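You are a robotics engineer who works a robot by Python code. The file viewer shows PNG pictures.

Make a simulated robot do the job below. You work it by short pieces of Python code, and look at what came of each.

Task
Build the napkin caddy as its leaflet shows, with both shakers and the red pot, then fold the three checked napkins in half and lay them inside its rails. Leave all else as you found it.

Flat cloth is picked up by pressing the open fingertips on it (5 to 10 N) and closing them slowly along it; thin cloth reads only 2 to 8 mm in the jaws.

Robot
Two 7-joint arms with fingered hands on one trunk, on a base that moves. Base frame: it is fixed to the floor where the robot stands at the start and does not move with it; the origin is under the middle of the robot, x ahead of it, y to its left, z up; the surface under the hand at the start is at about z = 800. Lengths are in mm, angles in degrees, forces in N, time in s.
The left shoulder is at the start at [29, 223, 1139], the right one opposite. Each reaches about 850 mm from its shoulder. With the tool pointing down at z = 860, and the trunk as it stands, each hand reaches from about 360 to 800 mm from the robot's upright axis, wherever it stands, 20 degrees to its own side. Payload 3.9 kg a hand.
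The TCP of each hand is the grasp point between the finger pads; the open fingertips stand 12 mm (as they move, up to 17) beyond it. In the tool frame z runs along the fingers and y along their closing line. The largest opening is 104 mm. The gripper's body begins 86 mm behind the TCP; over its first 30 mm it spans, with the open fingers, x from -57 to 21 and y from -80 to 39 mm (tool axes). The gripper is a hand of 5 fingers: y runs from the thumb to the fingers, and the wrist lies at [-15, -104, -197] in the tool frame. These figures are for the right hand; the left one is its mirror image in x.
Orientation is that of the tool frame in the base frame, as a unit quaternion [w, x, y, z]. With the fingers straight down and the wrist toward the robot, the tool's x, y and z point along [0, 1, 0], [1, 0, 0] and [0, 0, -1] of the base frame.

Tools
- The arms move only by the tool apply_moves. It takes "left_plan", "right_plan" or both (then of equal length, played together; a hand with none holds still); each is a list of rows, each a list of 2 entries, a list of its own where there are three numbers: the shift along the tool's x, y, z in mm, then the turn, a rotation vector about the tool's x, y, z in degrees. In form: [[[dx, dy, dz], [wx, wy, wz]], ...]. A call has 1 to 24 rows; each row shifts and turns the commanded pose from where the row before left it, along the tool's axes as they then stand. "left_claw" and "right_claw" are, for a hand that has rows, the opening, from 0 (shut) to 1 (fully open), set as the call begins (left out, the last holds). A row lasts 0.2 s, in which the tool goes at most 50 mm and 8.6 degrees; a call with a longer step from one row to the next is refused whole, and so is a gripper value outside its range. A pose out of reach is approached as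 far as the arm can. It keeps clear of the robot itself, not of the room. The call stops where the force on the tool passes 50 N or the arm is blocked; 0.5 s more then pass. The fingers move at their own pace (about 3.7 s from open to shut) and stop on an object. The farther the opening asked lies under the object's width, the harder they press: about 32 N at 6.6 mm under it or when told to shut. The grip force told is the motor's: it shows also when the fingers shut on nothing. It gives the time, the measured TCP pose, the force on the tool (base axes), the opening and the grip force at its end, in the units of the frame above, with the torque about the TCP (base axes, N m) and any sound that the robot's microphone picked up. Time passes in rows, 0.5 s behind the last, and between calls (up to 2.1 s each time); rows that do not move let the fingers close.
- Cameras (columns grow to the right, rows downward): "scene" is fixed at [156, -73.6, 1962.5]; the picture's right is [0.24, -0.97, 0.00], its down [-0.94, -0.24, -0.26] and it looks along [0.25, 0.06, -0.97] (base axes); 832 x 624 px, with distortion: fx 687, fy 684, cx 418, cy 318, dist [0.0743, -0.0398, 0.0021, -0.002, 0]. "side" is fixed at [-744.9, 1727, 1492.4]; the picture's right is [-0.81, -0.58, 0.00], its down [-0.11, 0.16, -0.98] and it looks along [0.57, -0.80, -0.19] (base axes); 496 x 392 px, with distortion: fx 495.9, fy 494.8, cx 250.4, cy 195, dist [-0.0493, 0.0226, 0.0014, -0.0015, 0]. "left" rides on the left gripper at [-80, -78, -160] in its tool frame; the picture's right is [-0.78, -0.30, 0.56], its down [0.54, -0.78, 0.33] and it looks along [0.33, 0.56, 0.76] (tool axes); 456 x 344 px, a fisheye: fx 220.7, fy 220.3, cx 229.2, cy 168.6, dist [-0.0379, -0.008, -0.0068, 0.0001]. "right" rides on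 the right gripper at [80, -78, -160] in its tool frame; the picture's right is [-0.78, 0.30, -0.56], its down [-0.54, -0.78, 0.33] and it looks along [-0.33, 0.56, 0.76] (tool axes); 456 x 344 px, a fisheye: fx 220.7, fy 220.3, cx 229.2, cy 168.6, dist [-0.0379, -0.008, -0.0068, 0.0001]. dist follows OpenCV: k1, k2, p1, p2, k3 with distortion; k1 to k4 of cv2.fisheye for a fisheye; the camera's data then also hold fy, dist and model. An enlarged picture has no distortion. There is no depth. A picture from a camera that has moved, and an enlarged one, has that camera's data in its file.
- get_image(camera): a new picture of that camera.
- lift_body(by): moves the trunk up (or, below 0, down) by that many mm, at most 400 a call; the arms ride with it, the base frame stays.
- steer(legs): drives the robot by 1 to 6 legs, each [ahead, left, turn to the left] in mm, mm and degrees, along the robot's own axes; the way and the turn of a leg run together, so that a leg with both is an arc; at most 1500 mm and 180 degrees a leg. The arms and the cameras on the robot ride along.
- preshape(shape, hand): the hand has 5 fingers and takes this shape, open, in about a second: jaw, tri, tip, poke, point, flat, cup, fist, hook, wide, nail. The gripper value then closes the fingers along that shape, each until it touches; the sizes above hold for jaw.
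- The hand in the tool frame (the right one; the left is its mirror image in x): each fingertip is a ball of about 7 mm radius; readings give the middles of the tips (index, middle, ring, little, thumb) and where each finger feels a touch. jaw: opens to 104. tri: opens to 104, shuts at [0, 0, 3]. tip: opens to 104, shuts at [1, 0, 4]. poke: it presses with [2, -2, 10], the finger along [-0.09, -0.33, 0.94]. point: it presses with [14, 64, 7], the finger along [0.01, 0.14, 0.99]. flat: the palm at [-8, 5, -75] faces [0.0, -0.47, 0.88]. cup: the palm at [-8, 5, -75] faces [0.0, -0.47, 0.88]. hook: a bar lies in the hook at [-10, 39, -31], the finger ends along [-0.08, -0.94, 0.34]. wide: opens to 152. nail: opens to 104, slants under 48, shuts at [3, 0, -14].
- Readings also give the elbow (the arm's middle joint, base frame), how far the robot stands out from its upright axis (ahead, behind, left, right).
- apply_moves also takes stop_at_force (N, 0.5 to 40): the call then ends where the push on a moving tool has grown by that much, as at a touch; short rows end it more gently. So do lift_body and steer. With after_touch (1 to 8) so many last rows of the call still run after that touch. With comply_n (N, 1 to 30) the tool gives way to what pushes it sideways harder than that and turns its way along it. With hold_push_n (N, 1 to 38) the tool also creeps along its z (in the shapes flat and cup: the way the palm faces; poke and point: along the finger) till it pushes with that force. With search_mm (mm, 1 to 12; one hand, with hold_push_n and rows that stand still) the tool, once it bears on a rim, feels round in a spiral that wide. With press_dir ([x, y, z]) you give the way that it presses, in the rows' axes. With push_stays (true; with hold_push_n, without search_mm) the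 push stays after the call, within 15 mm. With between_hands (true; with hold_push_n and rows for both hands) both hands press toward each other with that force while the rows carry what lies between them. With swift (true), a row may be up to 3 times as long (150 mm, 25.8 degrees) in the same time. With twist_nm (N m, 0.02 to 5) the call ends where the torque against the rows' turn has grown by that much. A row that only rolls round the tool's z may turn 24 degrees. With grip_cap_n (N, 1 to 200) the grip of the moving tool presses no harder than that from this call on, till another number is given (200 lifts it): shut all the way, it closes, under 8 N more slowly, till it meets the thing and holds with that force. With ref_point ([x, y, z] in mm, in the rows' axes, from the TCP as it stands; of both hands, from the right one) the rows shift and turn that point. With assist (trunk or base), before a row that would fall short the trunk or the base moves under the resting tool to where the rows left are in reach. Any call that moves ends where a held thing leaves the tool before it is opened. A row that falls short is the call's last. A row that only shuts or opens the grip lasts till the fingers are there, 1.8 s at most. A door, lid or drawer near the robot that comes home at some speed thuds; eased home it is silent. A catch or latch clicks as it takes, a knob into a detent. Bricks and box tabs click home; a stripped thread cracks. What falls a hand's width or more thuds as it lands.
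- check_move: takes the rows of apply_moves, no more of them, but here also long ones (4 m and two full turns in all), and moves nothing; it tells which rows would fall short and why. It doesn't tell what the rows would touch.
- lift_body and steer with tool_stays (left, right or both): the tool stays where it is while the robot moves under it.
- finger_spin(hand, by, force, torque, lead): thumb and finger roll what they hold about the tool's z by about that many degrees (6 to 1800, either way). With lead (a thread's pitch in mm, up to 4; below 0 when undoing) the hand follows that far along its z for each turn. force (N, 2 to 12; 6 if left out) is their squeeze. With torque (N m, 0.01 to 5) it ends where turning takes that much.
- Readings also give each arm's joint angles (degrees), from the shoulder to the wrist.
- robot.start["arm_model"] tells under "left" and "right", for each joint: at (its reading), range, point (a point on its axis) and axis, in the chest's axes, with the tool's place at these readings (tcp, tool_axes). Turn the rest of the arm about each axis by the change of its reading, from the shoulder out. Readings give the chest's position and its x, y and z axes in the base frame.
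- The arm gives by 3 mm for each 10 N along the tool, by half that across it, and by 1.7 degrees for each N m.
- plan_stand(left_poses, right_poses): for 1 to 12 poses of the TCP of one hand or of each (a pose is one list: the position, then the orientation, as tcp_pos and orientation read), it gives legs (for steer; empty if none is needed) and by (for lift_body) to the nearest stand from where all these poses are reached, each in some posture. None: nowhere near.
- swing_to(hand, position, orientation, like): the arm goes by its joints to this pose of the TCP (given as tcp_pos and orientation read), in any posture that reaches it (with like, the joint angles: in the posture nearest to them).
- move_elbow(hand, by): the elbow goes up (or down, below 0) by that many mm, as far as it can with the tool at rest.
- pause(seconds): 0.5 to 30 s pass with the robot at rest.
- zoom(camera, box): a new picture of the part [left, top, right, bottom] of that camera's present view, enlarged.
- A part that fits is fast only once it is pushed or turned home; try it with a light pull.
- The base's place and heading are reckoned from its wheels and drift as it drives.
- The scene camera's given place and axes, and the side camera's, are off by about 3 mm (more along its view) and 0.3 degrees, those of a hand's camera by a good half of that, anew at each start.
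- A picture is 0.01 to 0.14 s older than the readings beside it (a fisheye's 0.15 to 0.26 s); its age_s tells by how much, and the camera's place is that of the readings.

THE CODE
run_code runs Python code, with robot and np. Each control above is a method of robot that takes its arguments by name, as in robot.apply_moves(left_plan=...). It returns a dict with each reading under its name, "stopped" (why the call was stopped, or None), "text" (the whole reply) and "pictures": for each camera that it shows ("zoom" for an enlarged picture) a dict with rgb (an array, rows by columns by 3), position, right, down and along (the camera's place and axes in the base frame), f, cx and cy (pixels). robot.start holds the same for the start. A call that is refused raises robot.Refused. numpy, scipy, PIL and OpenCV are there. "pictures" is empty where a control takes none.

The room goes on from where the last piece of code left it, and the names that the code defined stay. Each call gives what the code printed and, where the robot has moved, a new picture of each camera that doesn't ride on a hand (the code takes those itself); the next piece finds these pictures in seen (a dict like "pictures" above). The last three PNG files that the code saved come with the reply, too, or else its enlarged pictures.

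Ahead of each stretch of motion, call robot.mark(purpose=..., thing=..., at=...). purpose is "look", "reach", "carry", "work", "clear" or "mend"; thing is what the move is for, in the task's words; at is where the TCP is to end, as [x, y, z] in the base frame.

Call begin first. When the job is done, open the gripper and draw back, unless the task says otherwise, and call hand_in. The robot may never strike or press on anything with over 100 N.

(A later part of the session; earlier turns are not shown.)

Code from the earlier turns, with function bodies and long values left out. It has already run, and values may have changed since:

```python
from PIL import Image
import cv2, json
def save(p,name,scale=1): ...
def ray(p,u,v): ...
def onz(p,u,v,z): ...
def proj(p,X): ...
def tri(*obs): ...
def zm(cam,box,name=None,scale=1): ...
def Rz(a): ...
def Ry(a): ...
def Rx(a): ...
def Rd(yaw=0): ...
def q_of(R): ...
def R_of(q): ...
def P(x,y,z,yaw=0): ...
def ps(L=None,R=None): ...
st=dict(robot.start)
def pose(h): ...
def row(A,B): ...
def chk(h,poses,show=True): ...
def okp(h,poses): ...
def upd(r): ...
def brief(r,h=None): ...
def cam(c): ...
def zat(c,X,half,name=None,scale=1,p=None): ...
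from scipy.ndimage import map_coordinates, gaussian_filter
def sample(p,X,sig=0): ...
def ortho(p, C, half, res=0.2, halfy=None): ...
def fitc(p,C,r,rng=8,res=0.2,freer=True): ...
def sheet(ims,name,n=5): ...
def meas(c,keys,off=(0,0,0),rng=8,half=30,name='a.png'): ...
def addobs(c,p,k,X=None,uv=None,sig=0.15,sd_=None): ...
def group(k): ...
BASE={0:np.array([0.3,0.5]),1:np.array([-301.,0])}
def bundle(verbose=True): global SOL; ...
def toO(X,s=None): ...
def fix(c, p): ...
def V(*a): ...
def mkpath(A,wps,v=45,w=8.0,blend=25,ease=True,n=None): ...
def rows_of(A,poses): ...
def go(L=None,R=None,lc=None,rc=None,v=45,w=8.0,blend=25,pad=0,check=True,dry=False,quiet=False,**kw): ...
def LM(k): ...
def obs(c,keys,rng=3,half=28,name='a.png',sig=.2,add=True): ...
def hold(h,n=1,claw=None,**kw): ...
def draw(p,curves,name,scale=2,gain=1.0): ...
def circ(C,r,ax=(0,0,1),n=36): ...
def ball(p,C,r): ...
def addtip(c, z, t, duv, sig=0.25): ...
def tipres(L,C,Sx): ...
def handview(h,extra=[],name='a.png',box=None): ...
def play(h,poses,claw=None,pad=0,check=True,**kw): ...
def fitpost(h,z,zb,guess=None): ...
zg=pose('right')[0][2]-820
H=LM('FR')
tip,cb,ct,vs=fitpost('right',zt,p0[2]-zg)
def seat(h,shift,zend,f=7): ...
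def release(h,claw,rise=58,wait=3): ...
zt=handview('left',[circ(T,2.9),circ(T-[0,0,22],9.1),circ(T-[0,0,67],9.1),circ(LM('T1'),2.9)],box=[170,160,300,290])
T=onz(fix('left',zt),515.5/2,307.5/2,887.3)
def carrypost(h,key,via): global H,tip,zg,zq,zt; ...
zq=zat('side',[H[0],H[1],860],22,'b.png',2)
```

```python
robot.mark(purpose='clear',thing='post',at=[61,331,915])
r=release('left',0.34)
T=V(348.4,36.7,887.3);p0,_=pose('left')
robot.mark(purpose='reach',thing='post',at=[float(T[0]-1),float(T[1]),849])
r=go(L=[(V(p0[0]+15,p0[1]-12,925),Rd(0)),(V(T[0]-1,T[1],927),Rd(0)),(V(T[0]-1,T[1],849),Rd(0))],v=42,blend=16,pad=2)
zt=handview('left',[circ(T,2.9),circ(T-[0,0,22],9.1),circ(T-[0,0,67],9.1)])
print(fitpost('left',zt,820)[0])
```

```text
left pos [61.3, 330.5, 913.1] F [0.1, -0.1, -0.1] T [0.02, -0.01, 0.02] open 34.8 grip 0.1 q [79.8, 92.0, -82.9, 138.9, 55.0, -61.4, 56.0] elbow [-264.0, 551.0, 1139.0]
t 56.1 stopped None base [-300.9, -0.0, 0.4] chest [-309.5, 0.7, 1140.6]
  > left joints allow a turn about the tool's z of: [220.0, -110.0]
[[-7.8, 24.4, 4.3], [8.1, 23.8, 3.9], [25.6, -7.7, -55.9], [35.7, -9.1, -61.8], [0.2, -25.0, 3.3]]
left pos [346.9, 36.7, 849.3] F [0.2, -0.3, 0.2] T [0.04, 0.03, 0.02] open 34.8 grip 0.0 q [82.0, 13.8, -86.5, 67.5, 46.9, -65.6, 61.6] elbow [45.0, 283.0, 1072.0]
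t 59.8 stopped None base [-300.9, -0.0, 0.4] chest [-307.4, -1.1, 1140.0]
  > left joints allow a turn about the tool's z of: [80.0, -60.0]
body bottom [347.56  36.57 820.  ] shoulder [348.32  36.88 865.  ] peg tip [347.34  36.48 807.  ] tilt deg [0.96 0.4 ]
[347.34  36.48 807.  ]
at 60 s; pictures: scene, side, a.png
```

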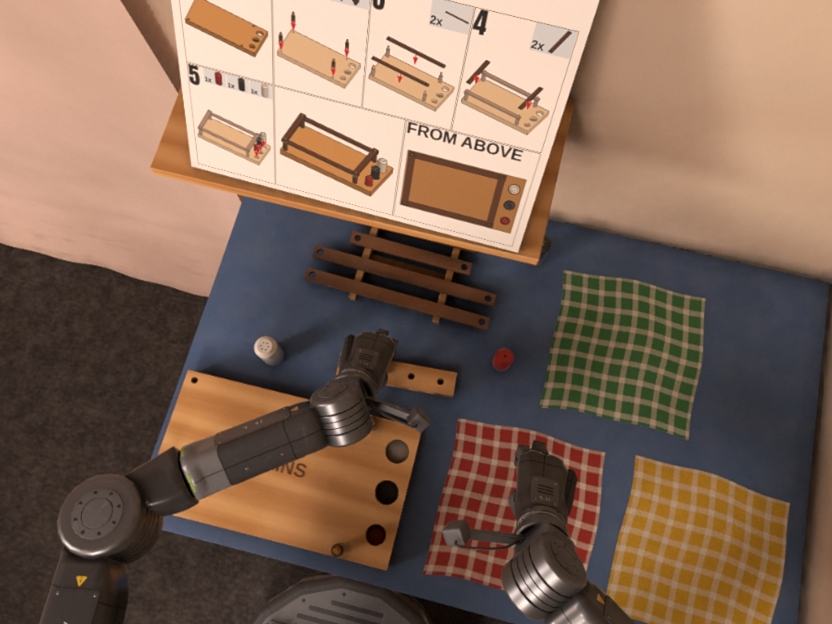

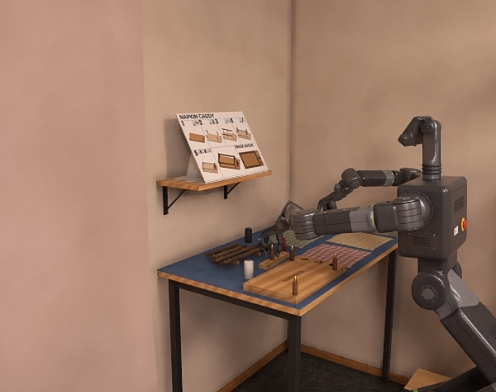

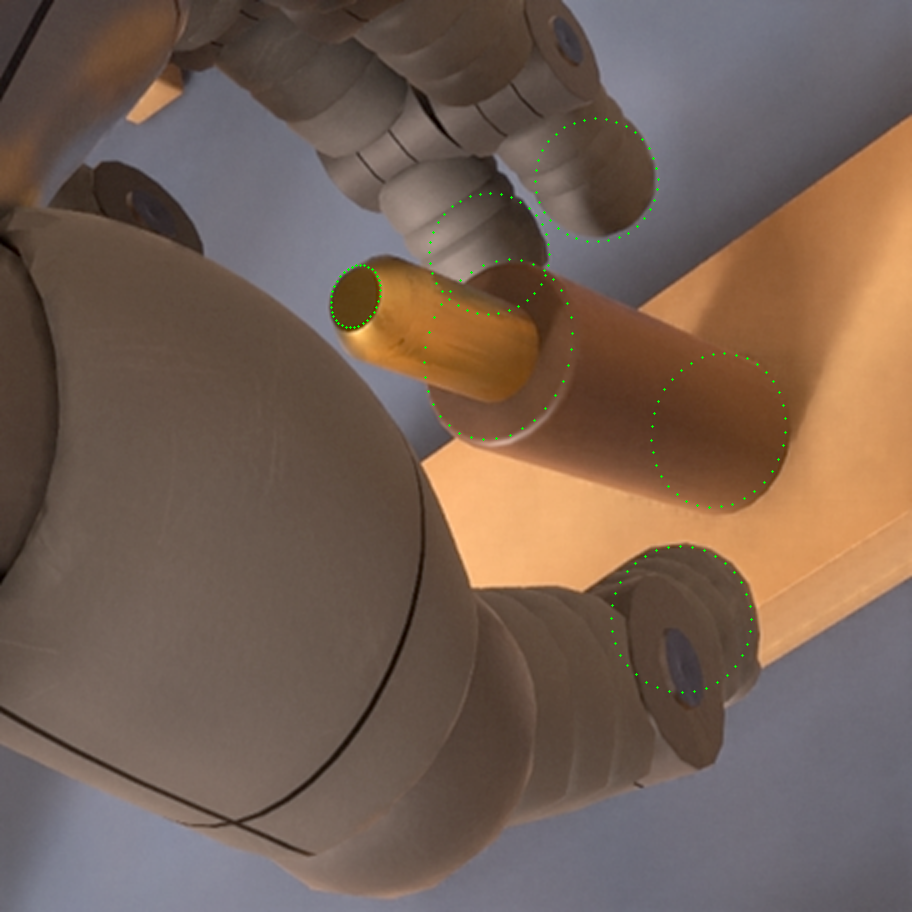

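```python
r=hold('left',6,0.0,grip_cap_n=10)
carrypost('left','FL',[(285,200,903),(258,310,900)])
```

```text
left pos [347.0, 36.9, 849.2] F [0.9, 0.0, 0.0] T [0.04, 0.03, 0.02] open 9.9 grip 9.9 q [82.0, 13.8, -86.5, 67.5, 46.9, -65.6, 61.6] elbow [45.0, 284.0, 1072.0]
t 62.2 stopped None base [-300.9, -0.0, 0.4] chest [-307.3, -1.1, 1140.0]
  > left joints allow a turn about the tool's z of: [80.0, -60.0]
[[-9.1, 12.2, 4.4], [8.8, 8.9, 3.8], [24.9, -4.9, -64.8], [36.9, -5.1, -69.7], [-0.9, -14.7, 2.8]]
left pos [254.9, 331.0, 882.7] F [0.0, -0.2, -0.3] T [0.04, -0.01, 0.03] open 10.1 grip 9.8 q [80.7, 62.5, -82.8, 98.6, 58.8, -57.4, 43.6] elbow [-108.0, 506.0, 1103.0]
t 66.1 stopped None base [-300.9, -0.0, 0.4] chest [-308.4, 0.6, 1140.6]
  > left joints allow a turn about the tool's z of: [130.0, -160.0]
[[-8.9, 11.7, 3.6], [8.8, 8.9, 3.8], [25.0, -3.8, -65.3], [36.7, -5.4, -70.9], [-0.9, -14.7, 2.8]]
body bottom [254.78 328.65 853.5 ] shoulder [254.74 330.   898.5 ] peg tip [254.79 328.26 840.5 ] tilt deg [-0.05  1.72]
hole [256.67 329.09 830.  ] shift [  1.88   0.83 -10.5 ]
[[504.13 587.88]
 [516.46 527.36]
 [515.04 451.81]
 [510.07 188.46]]
at 66 s; pictures: scene, side, a.png, b.png, c.png
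```

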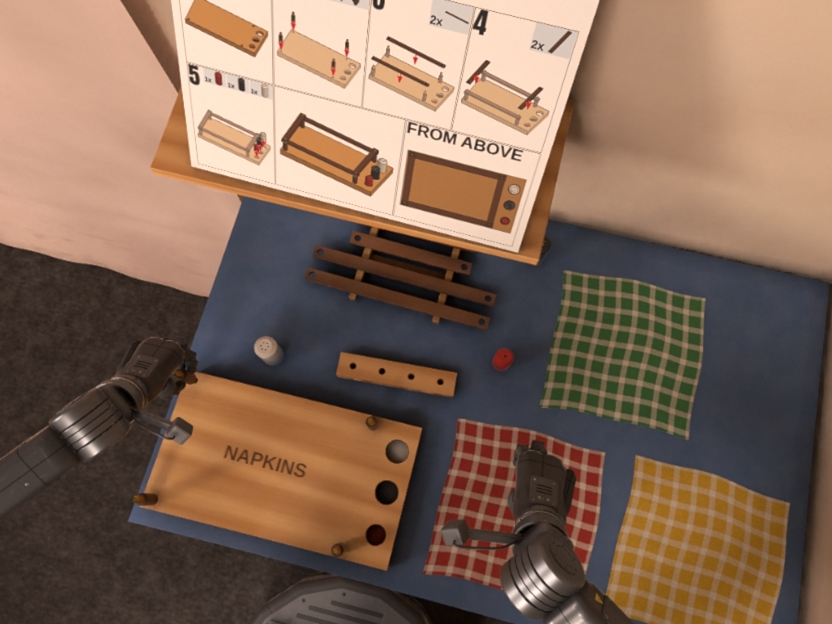

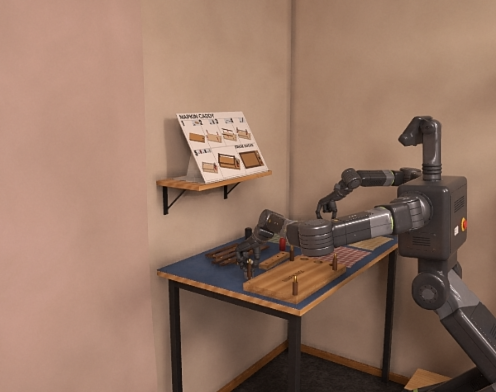

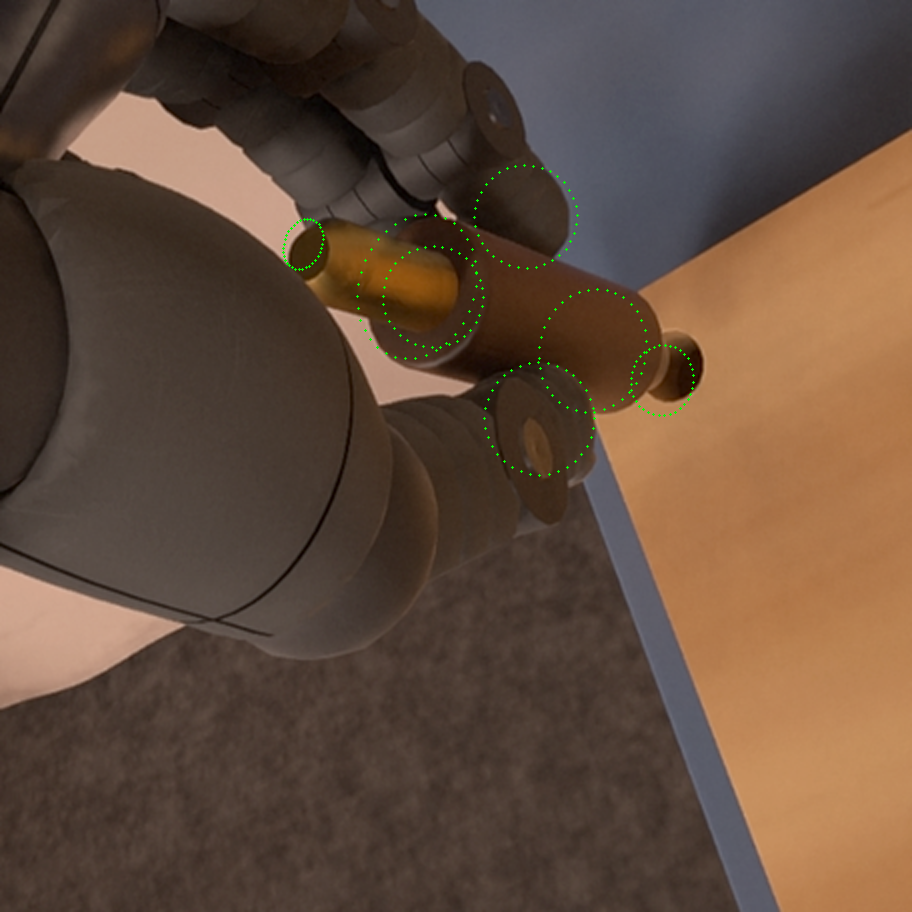

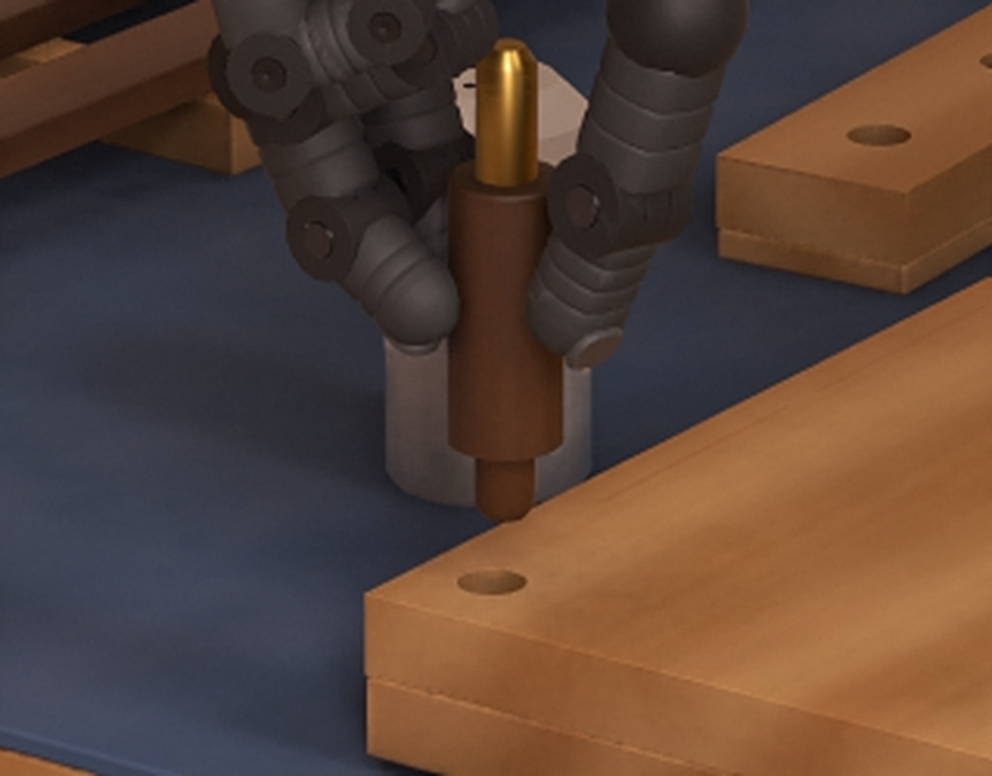

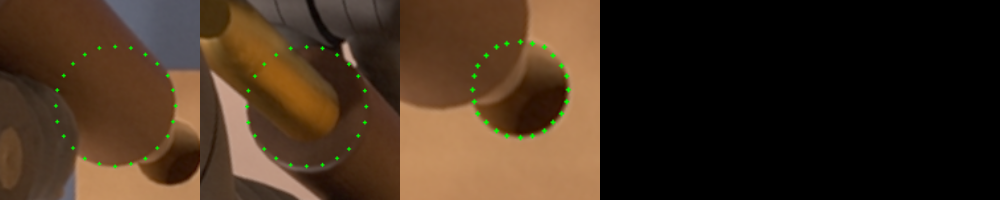

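```python
r=seat('left',[1.8,0.9],830+zg)
zq=zat('side',[H[0],H[1],860],22,'b.png',2)
```

```text
left pos [256.8, 332.4, 858.3] F [0.4, 0.0, 2.7] T [0.04, 0.01, 0.02] open 10.1 grip 10.1 q [77.9, 61.8, -83.4, 97.1, 56.4, -54.4, 44.4] elbow [-106.0, 504.0, 1094.0]
t 68.0 stopped None base [-300.9, -0.0, 0.4] chest [-308.7, 0.4, 1140.7]
  > left joints allow a turn about the tool's z of: [120.0, -160.0]
[[-8.9, 11.7, 3.6], [8.8, 8.9, 3.8], [25.0, -3.8, -65.3], [36.7, -5.4, -70.9], [-0.9, -14.7, 2.8]]
at 68 s; pictures: scene, side, b.png
```

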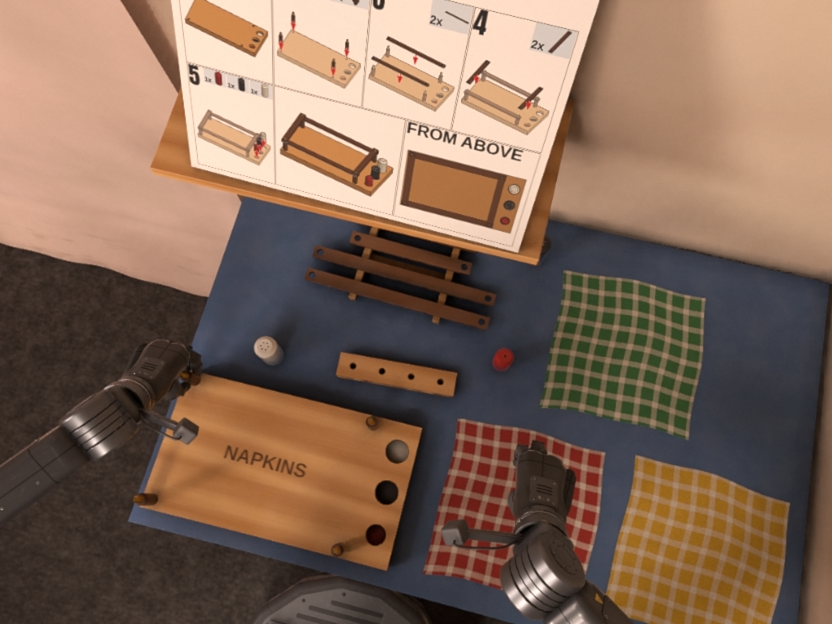

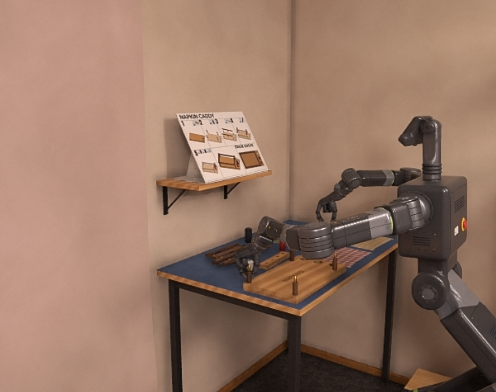

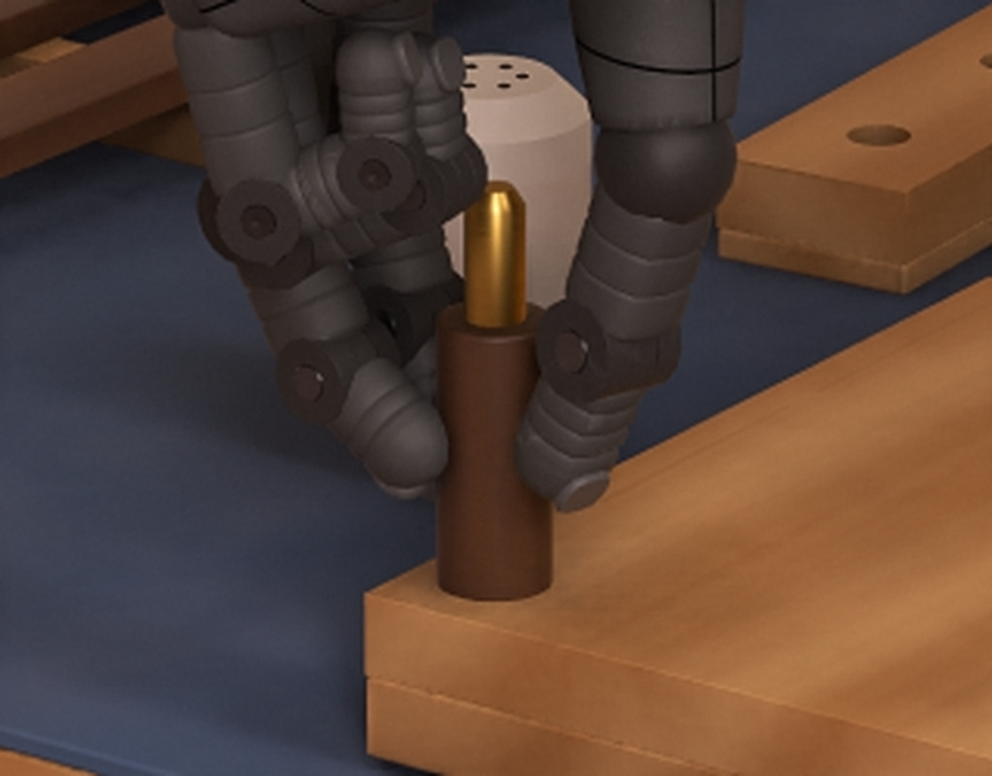

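```python
robot.mark(purpose='clear',thing='post',at=[257,332,925])
r=release('left',0.27,rise=68)
robot.mark(purpose='reach',thing='long rail',at=[478,45,822])
r=upd(robot.steer(legs=[[120,0,0]]));brief(r)
stand=2;BASE[2]=np.array(r['robot x, y, heading'][:2]);SOL['S'][2]=SOL['S'][1].copy()
a=(LM('L1l')+LM('L1r'))/2;d=LM('L1l')-LM('L1r');yaw=-np.degrees(np.arctan2(d[0],d[1]));print(a,yaw)
r=go(L=[(V(a[0]-30,a[1]+60,915),Rd(yaw)),(V(a[0],a[1],865),Rd(yaw))],v=40,pad=3)
save(cam('left'),'a.png',2)
```

```text
left pos [256.1, 332.5, 924.8] F [0.0, -0.4, -0.3] T [0.05, -0.02, 0.04] open 27.3 grip 0.0 q [83.7, 62.8, -79.3, 99.1, 62.5, -62.7, 40.7] elbow [-107.0, 507.0, 1113.0]
t 70.5 stopped None base [-300.9, -0.0, 0.4] chest [-308.6, 0.4, 1140.6]
  > left joints allow a turn about the tool's z of: [130.0, -160.0]
[[-8.5, 20.7, 4.3], [9.5, 20.9, 4.2], [25.1, -6.4, -54.8], [37.6, -8.8, -61.0], [0.0, -22.5, 3.6]]
left pos [377.3, 333.3, 924.6] F [-0.1, -0.4, 0.2] T [0.06, -0.02, 0.04] open 27.3 grip 0.1 q [83.7, 62.8, -79.3, 99.1, 62.5, -62.7, 40.8] elbow [14.0, 507.0, 1113.0]
right pos [341.4, -207.4, 959.6] F [0.0, 0.4, 0.2] T [-0.05, 0.0, -0.03] open 35.7 grip 0.1 q [94.2, 53.8, -86.8, 112.7, 59.1, -74.4, 62.8] elbow [64.0, -473.0, 1141.0]
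t 72.4 stopped None base [-177.1, 1.6, 0.2] chest [-187.0, 1.3, 1140.6]
[477.81  45.37 823.07] -1.8837930244212395
left pos [478.1, 45.9, 865.1] F [-0.1, 0.0, 0.2] T [0.01, -0.01, 0.02] open 27.3 grip 0.1 q [82.7, 14.2, -84.5, 66.0, 48.6, -65.2, 56.8] elbow [166.0, 287.0, 1078.0]
t 75.9 stopped None base [-177.2, 1.6, 0.2] chest [-186.0, -0.3, 1140.6]
  > left joints allow a turn about the tool's z of: [70.0, -60.0]
at 76 s; pictures: scene, side, a.png
```

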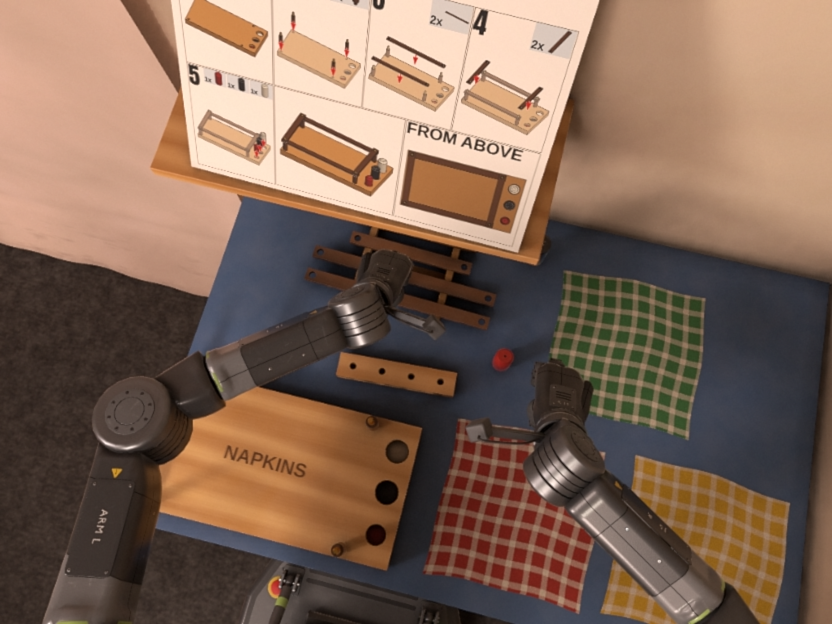

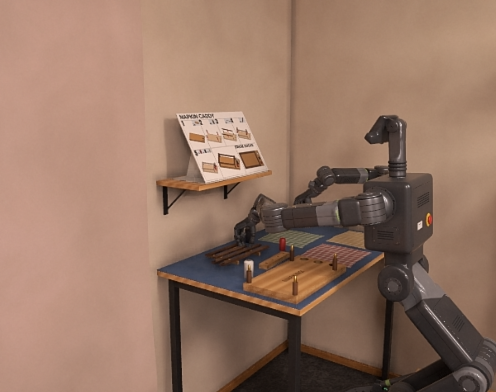

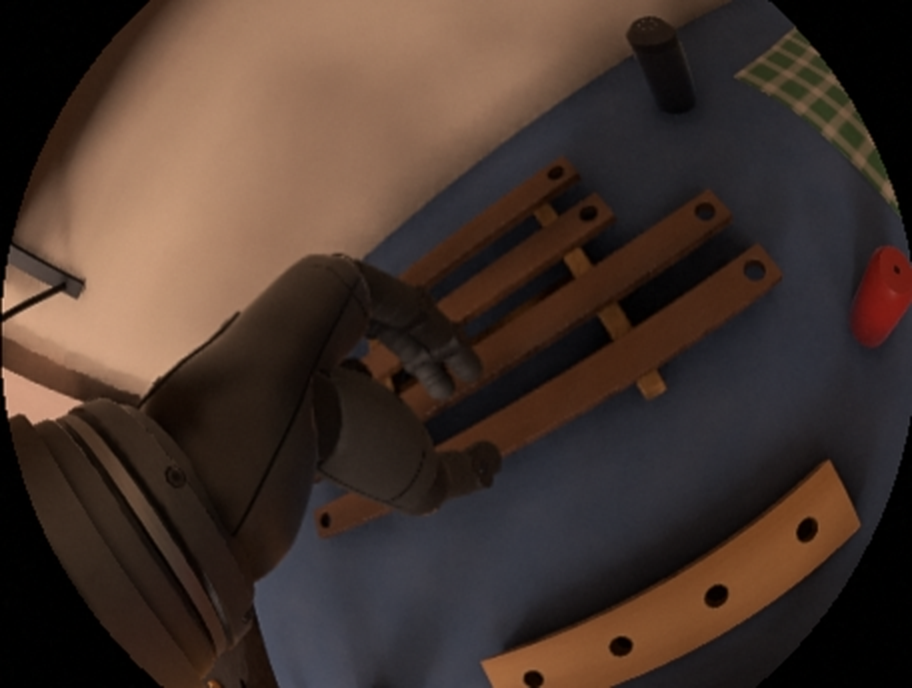

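```python
def holes(c,pts,r=6.05,rng=5,half=26,name='a.png',freer=False):
    p=cam(c);out=[];ims=[]
    for X in pts:
        X=np.array(X,float);z=zat(c,X,half,p=p);cc,rr,v=fitc(fix(c,z),X,r,rng=rng,freer=freer);out.append(cc);ims.append(v);print(cc,'d',(cc-X)[:2])
    if name: sheet(ims,name)
    return out
def atz(X,z): return V(X[0],X[1],z)
hl,hr,h2r,s1r,s2r=holes('left',[atz(LM(k),822) for k in('L1l','L1r','L2r','S1r','S2r')])
print('len',np.linalg.norm(hl-hr),'mid',(hl+hr)/2,'yaw',-np.degrees(np.arctan2(*(hl-hr)[:2])))
z=zat('left',[495,15,822],55);im=ortho(fix('left',z),V(500,15,822),45,.1,45)
Image.fromarray(np.clip((im/255)**.7*300,0,255).astype('uint8')).save('b.png')
```

```text
[483.9  199.89 822.  ] d [1.07 1.69]
[ 473.47 -106.59  822.  ] d [0.69 0.88]
[ 517.47 -108.04  822.  ] d [0.76 0.87]
[563.23 -54.42 822.  ] d [0.96 0.83]
[607.21 -55.97 822.  ] d [1.16 0.36]
len 306.66184614657686 mid [478.69  46.65 822.  ] yaw -1.9503352905283613
at 76 s; pictures: a.png, b.png
```

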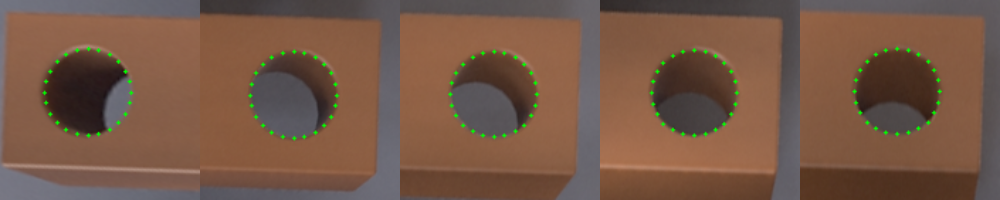

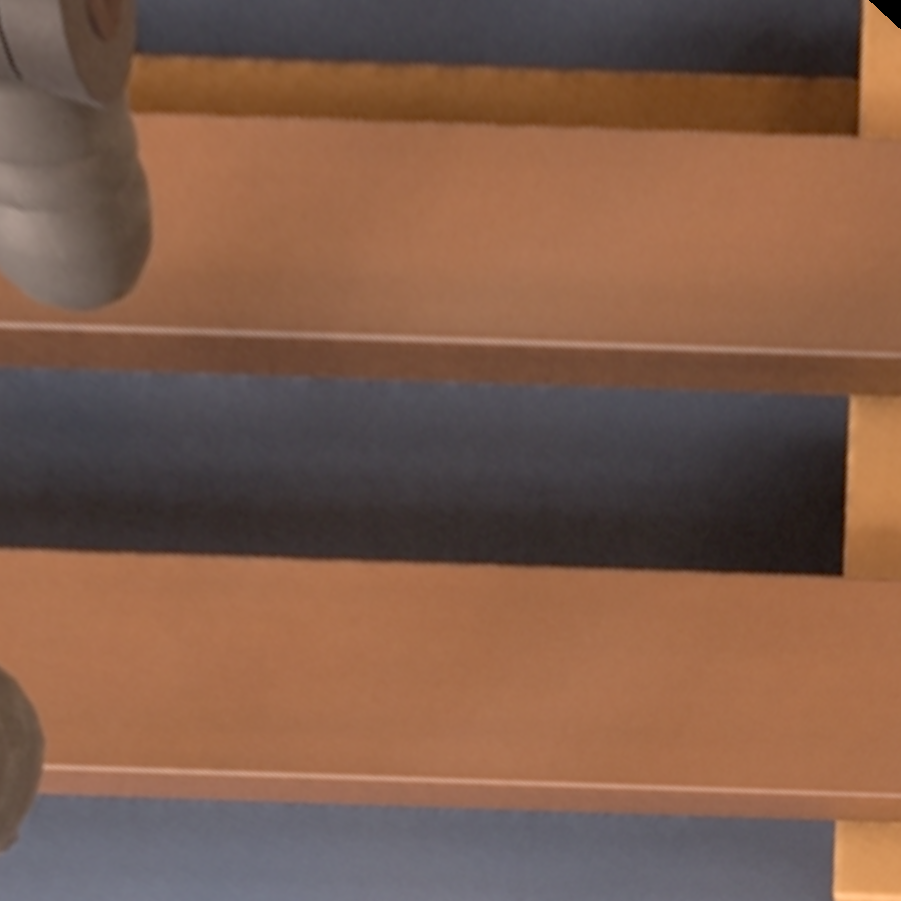

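```python
yaw=-1.95;tx,ty=477.3,46.6
r=play('left',[(V(tx,ty,z),Rd(yaw)) for z in(856,846,838,832,827,824,822.7)],stop_at_force=5,pad=1)
zt=handview('left',box=[170,160,300,290])
zq=zat('side',[478,46,830],26,'b.png',2)
```

```text
left pos [477.1, 46.5, 823.5] F [-0.3, 0.3, 1.4] T [0.03, -0.06, 0.04] open 27.3 grip 0.2 q [78.7, 13.4, -85.2, 63.5, 45.5, -61.3, 57.1] elbow [162.0, 283.0, 1056.0]
t 78.2 stopped None base [-177.3, 1.6, 0.2] chest [-186.5, -0.3, 1140.6]
  > left joints allow a turn about the tool's z of: [70.0, -60.0]
[[-8.5, 20.7, 4.3], [9.5, 20.9, 4.2], [25.1, -6.4, -54.8], [37.6, -8.8, -61.0], [0.0, -22.5, 3.6]]
at 78 s; pictures: scene, side, a.png, b.png
```

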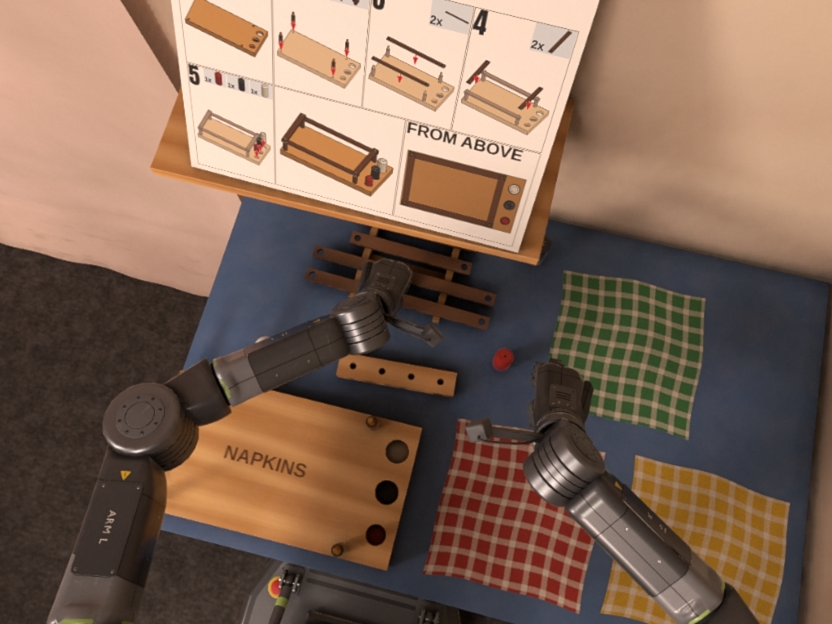

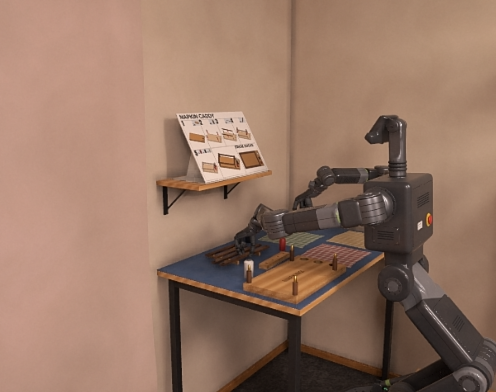

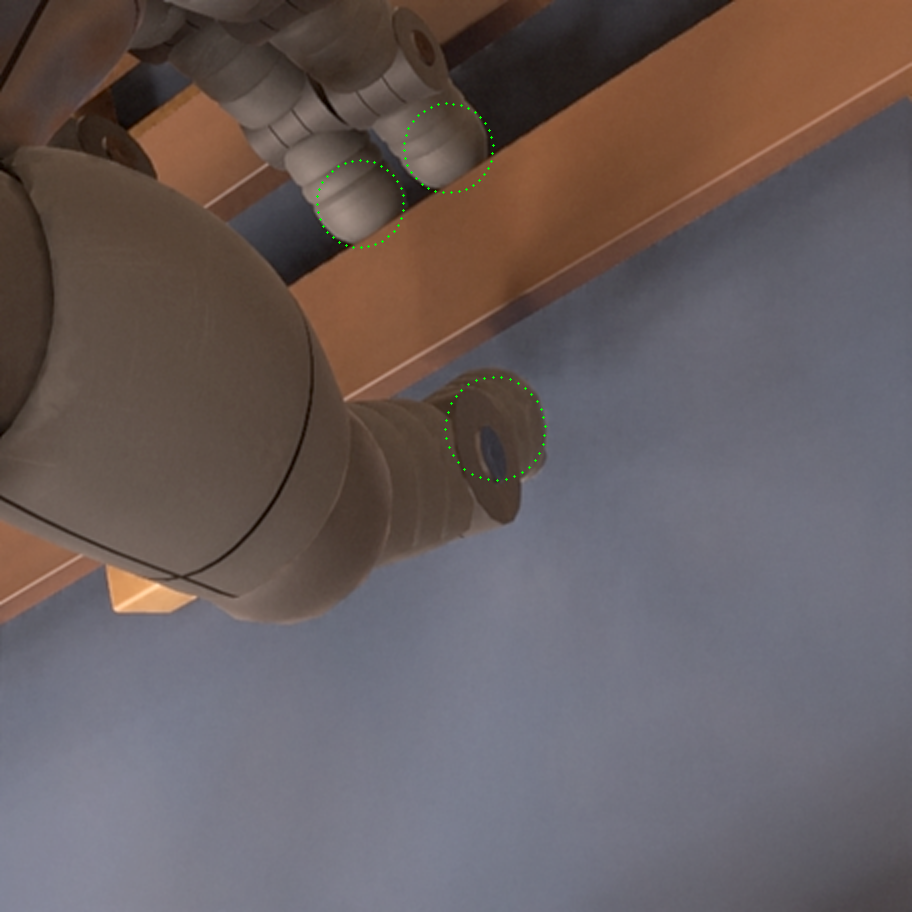

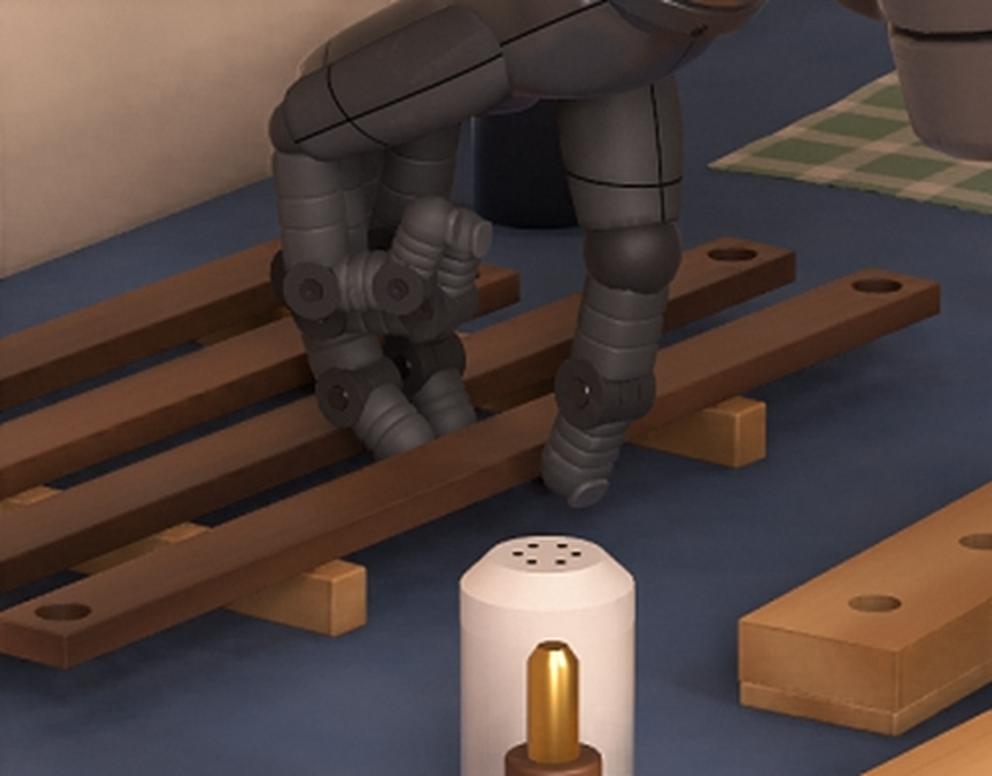

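```python
r=hold('left',5,0.0,grip_cap_n=12)
print(r.get('left_touch'))
hl,hr,h2r=holes('left',[hl,hr,h2r],name='c.png')
print('len',np.linalg.norm(hl-hr),'mid',(hl+hr)/2,'yaw',-np.degrees(np.arctan2(*(hl-hr)[:2])))
zq=zat('side',[478,46,830],32,'b.png',2)
```

```text
left pos [477.2, 46.2, 822.7] F [0.3, -0.1, 0.1] T [0.02, 0.03, 0.02] open 16.2 grip 11.6 q [78.7, 13.4, -85.2, 63.5, 45.6, -61.3, 57.1] elbow [162.0, 283.0, 1055.0]
t 80.1 stopped None base [-177.3, 1.6, 0.2] chest [-186.0, -0.3, 1140.6]
  > left joints allow a turn about the tool's z of: [70.0, -60.0]
[[-8.7, 15.0, 4.4], [9.1, 16.1, 4.3], [24.7, -6.3, -64.1], [36.8, -6.2, -69.6], [0.1, -15.9, 3.6]]
[[-8.8, 9.7, 3.9], [8.7, 11.4, 4.2], None, None, [0.1, -11.5, 2.5]]
[489.19 204.76 822.  ] d [5.28 4.87]
[ 466.95 -107.11  822.  ] d [-6.51 -0.52]
[ 518.09 -109.    822.  ] d [ 0.63 -0.96]
len 312.663776363053 mid [478.07  48.83 822.  ] yaw -4.077842423291352
at 80 s; pictures: scene, side, c.png, b.png
```

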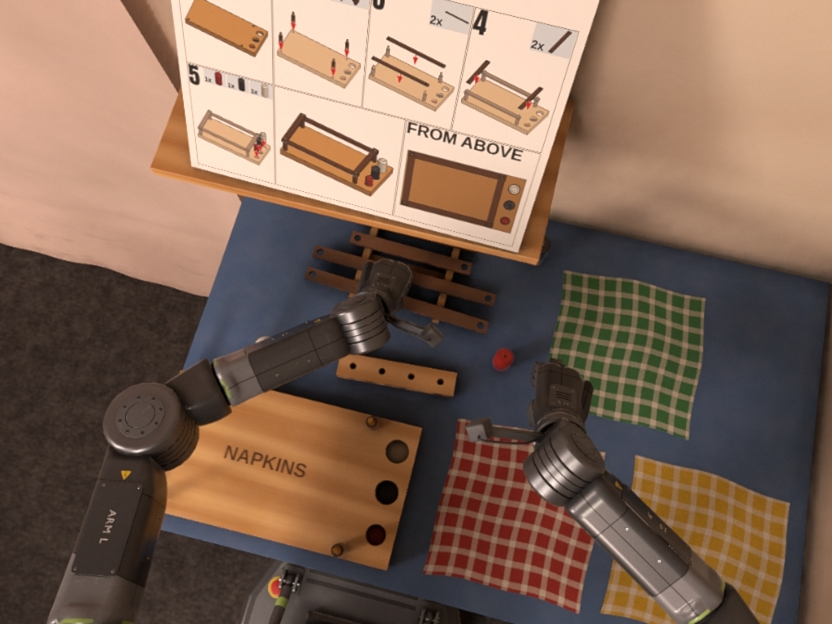

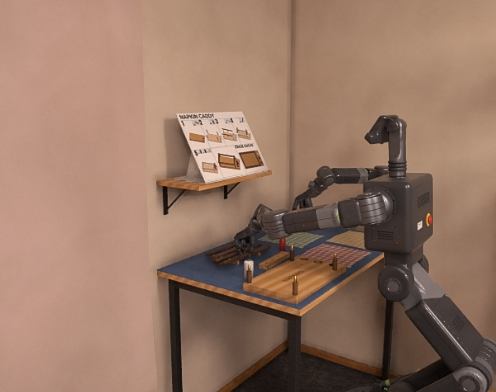

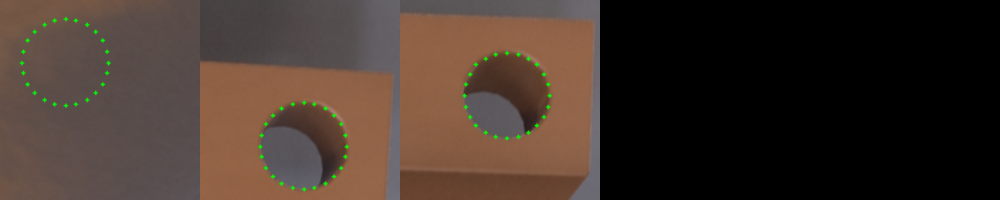

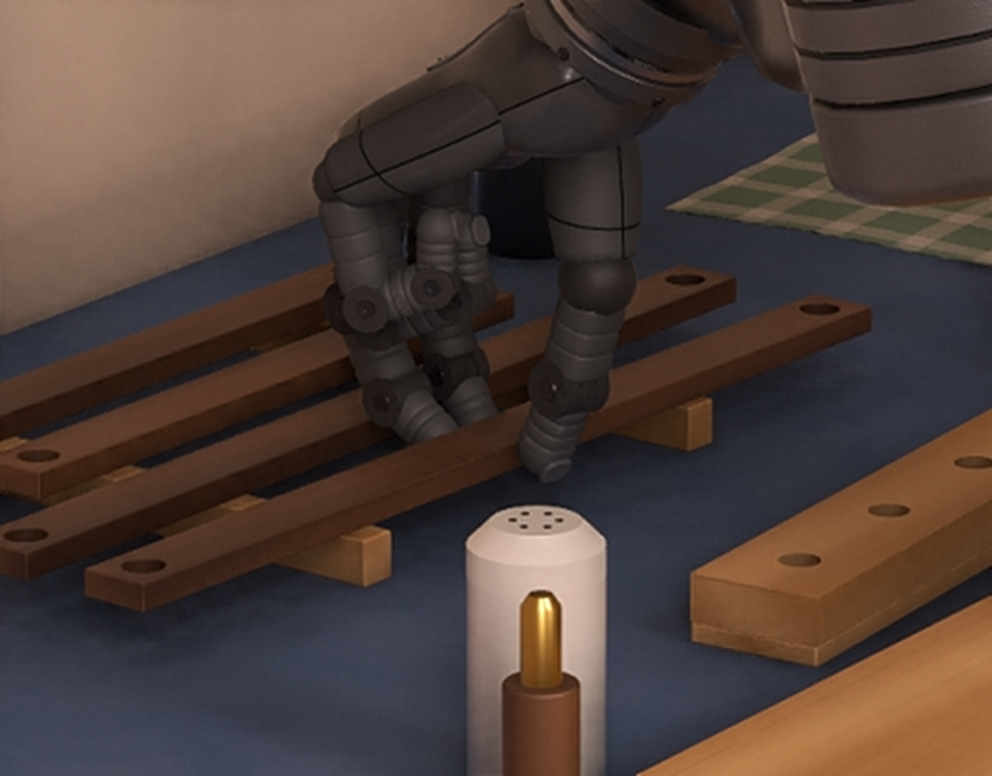

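```python
p0,R_=pose('left');zg=p0[2]-822
a=(LM('FL')+LM('FR'))/2+[1,0,0];print(a)
robot.mark(purpose='carry',thing='long rail',at=[float(a[0]),float(a[1]),884])
ps_=[(p0+[0,0,dz],R_) for dz in(4,12,24)]
ps_+=mkpath(ps_[-1],[(p0+[-25,5,75],R_),(V(400,90,925),Rd(0)),(V(a[0]+20,a[1]-10,925),Rd(1.9)),(V(a[0],a[1],914),Rd(2.1))],v=35,ease=True)
r=play('left',ps_,pad=3)
zA=zat('scene',[256,331,905],60,'a.png');zB=zat('scene',[256,24,905],60,'b.png')
zq=zat('side',[256,180,890],50,'c.png',2)
```

```text
[256.54 178.18 831.66]
left pos [257.0, 178.6, 913.9] F [0.0, -0.3, -0.4] T [0.04, -0.02, 0.04] open 16.2 grip 12.0 q [82.2, 53.6, -82.3, 129.8, 47.7, -84.8, 78.1] elbow [55.0, 477.0, 1099.0]
t 84.0 stopped None base [-177.3, 1.6, 0.2] chest [-187.1, 0.8, 1140.6]
  > left joints allow a turn about the tool's z of: [240.0, -100.0]
[[-8.7, 15.0, 4.4], [9.5, 15.8, 4.1], [25.1, -3.1, -64.5], [37.0, -5.3, -71.3], [-1.4, -17.0, 3.3]]
at 84 s; pictures: scene, side, a.png, b.png, c.png
```

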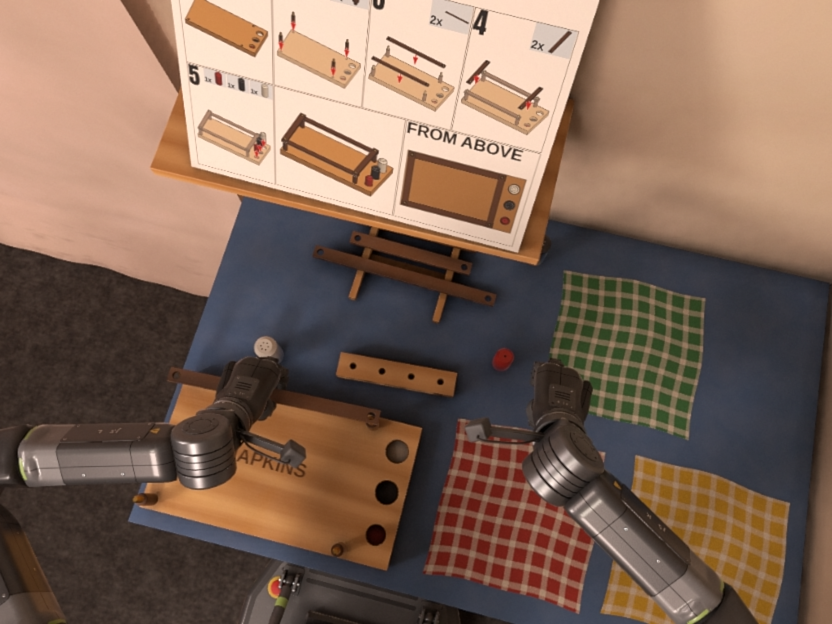

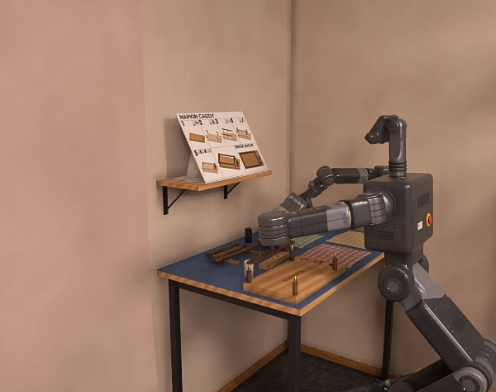

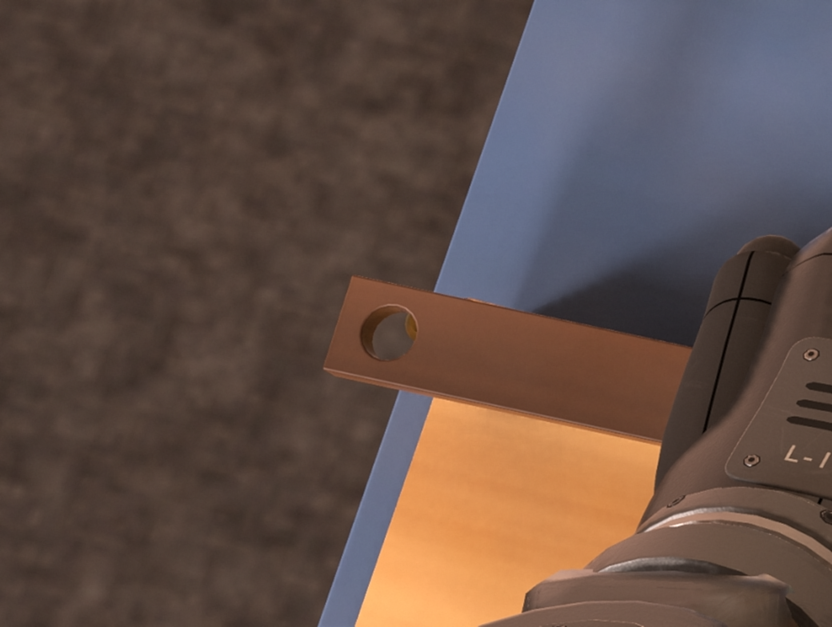

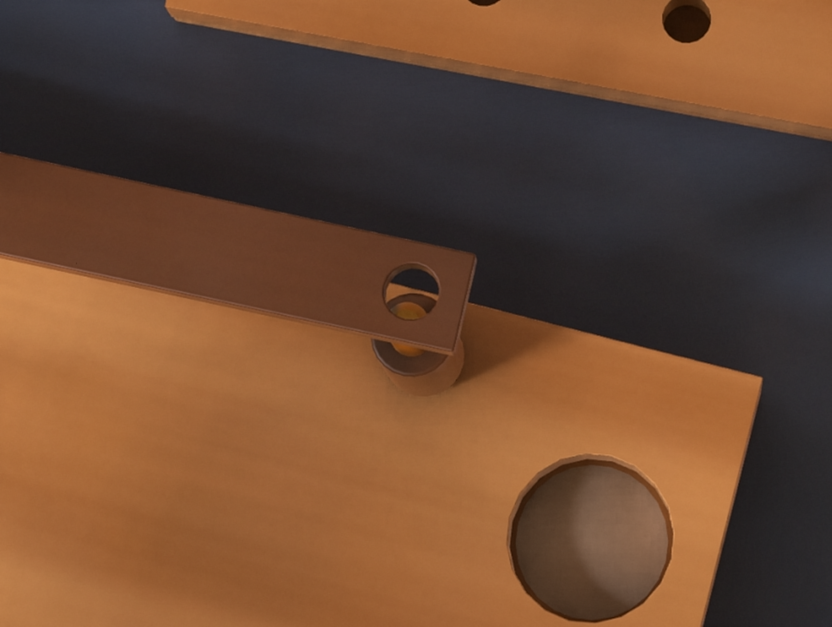

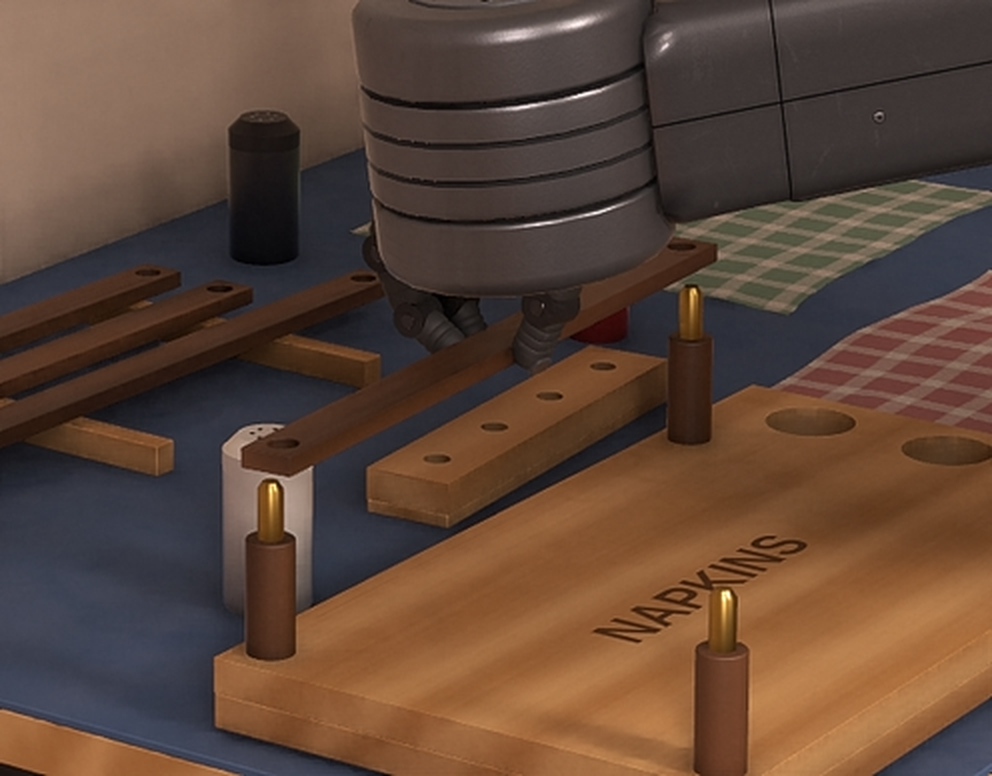

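```python
def railend(Xw,ztop,name=None,rng=7):
    # rail's hole (top rim) by scene + side; Xw guess in world frame
    zs_=fix('scene',zat('scene',Xw,60));zq=fix('side',zat('side',Xw,24))
    c,_,v1=fitc(zs_,atz(Xw,ztop),6.05,rng=rng,freer=False)
    o=zs_['position'];d=c-o
    best=[]
    for z in np.arange(ztop-8,ztop+8.1,.4):
        X=o+d*(z-o[2])/d[2]
        img=np.log(gaussian_filter(np.asarray(zq['rgb'],float).sum(2),.6)+20)
        def m(r):
            uv=proj(zq,circ(X,r,n=48));return map_coordinates(img,[uv[:,1],uv[:,0]],order=1).mean()
        best.append((m(8)-m(4),z,X))
    X=max(best,key=lambda t:t[0])[2]
    im=cv2.resize(np.clip((np.asarray(zq['rgb'])/255.)**.6*300,0,255).astype('uint8'),None,fx=2,fy=2,interpolation=cv2.INTER_CUBIC)
    for u,v in proj(zq,circ(X,6.05,n=16)): cv2.circle(im,(int(2*u+1),int(2*v+1)),1,(0,255,0),-1)
    u,v=(proj(zq,X)[0]*2).astype(int);im=im[max(v-70,0):max(v-70,0)+200,max(u-100,0):max(u-100,0)+200]
    return X,[v1,cv2.resize(im,(200,200))]
def railalign(kA,kB,ztop):
    zb=SOL['L'][kA][2]
    A,va=railend(atz(SOL['L'][kA],ztop+zb-830),ztop+zb-830);B,vb=railend(atz(SOL['L'][kB],ztop+zb-830),ztop+zb-830)
    sheet(va+vb,'a.png',4)
    pa,pb=SOL['L'][kA],SOL['L'][kB]
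    print('A',A,'err',(A-pa)[:2],'h',A[2]-zb);print('B',B,'err',(B-pb)[:2],'h',B[2]-zb)
    d=A-B;e=pa-pb;dy=np.degrees(np.arctan2(e[1],e[0])-np.arctan2(d[1],d[0]))
    print('len',np.linalg.norm(d),'shift',((pa+pb-A-B)/2)[:2],'dyaw',dy,'slope',np.degrees(d[2]/np.linalg.norm(d)))
    return A,B,((pa+pb-A-B)/2)[:2],dy
A_,B_,sh,dy=railalign('FL','FR',913.2)
zt=zat('left',[256,24,905],35,'b.png',2)
```

```text
A [252.29 329.94 914.06] err [-6.36 -0.13] h 82.39999999999975
B [263.09  24.25 914.46] err [4.73 0.16] h 82.79999999999961
len 305.877519857724 shift [ 0.82 -0.01] dyaw -2.077075963996338 slope -0.07492643400497476
at 84 s; pictures: a.png, b.png
```

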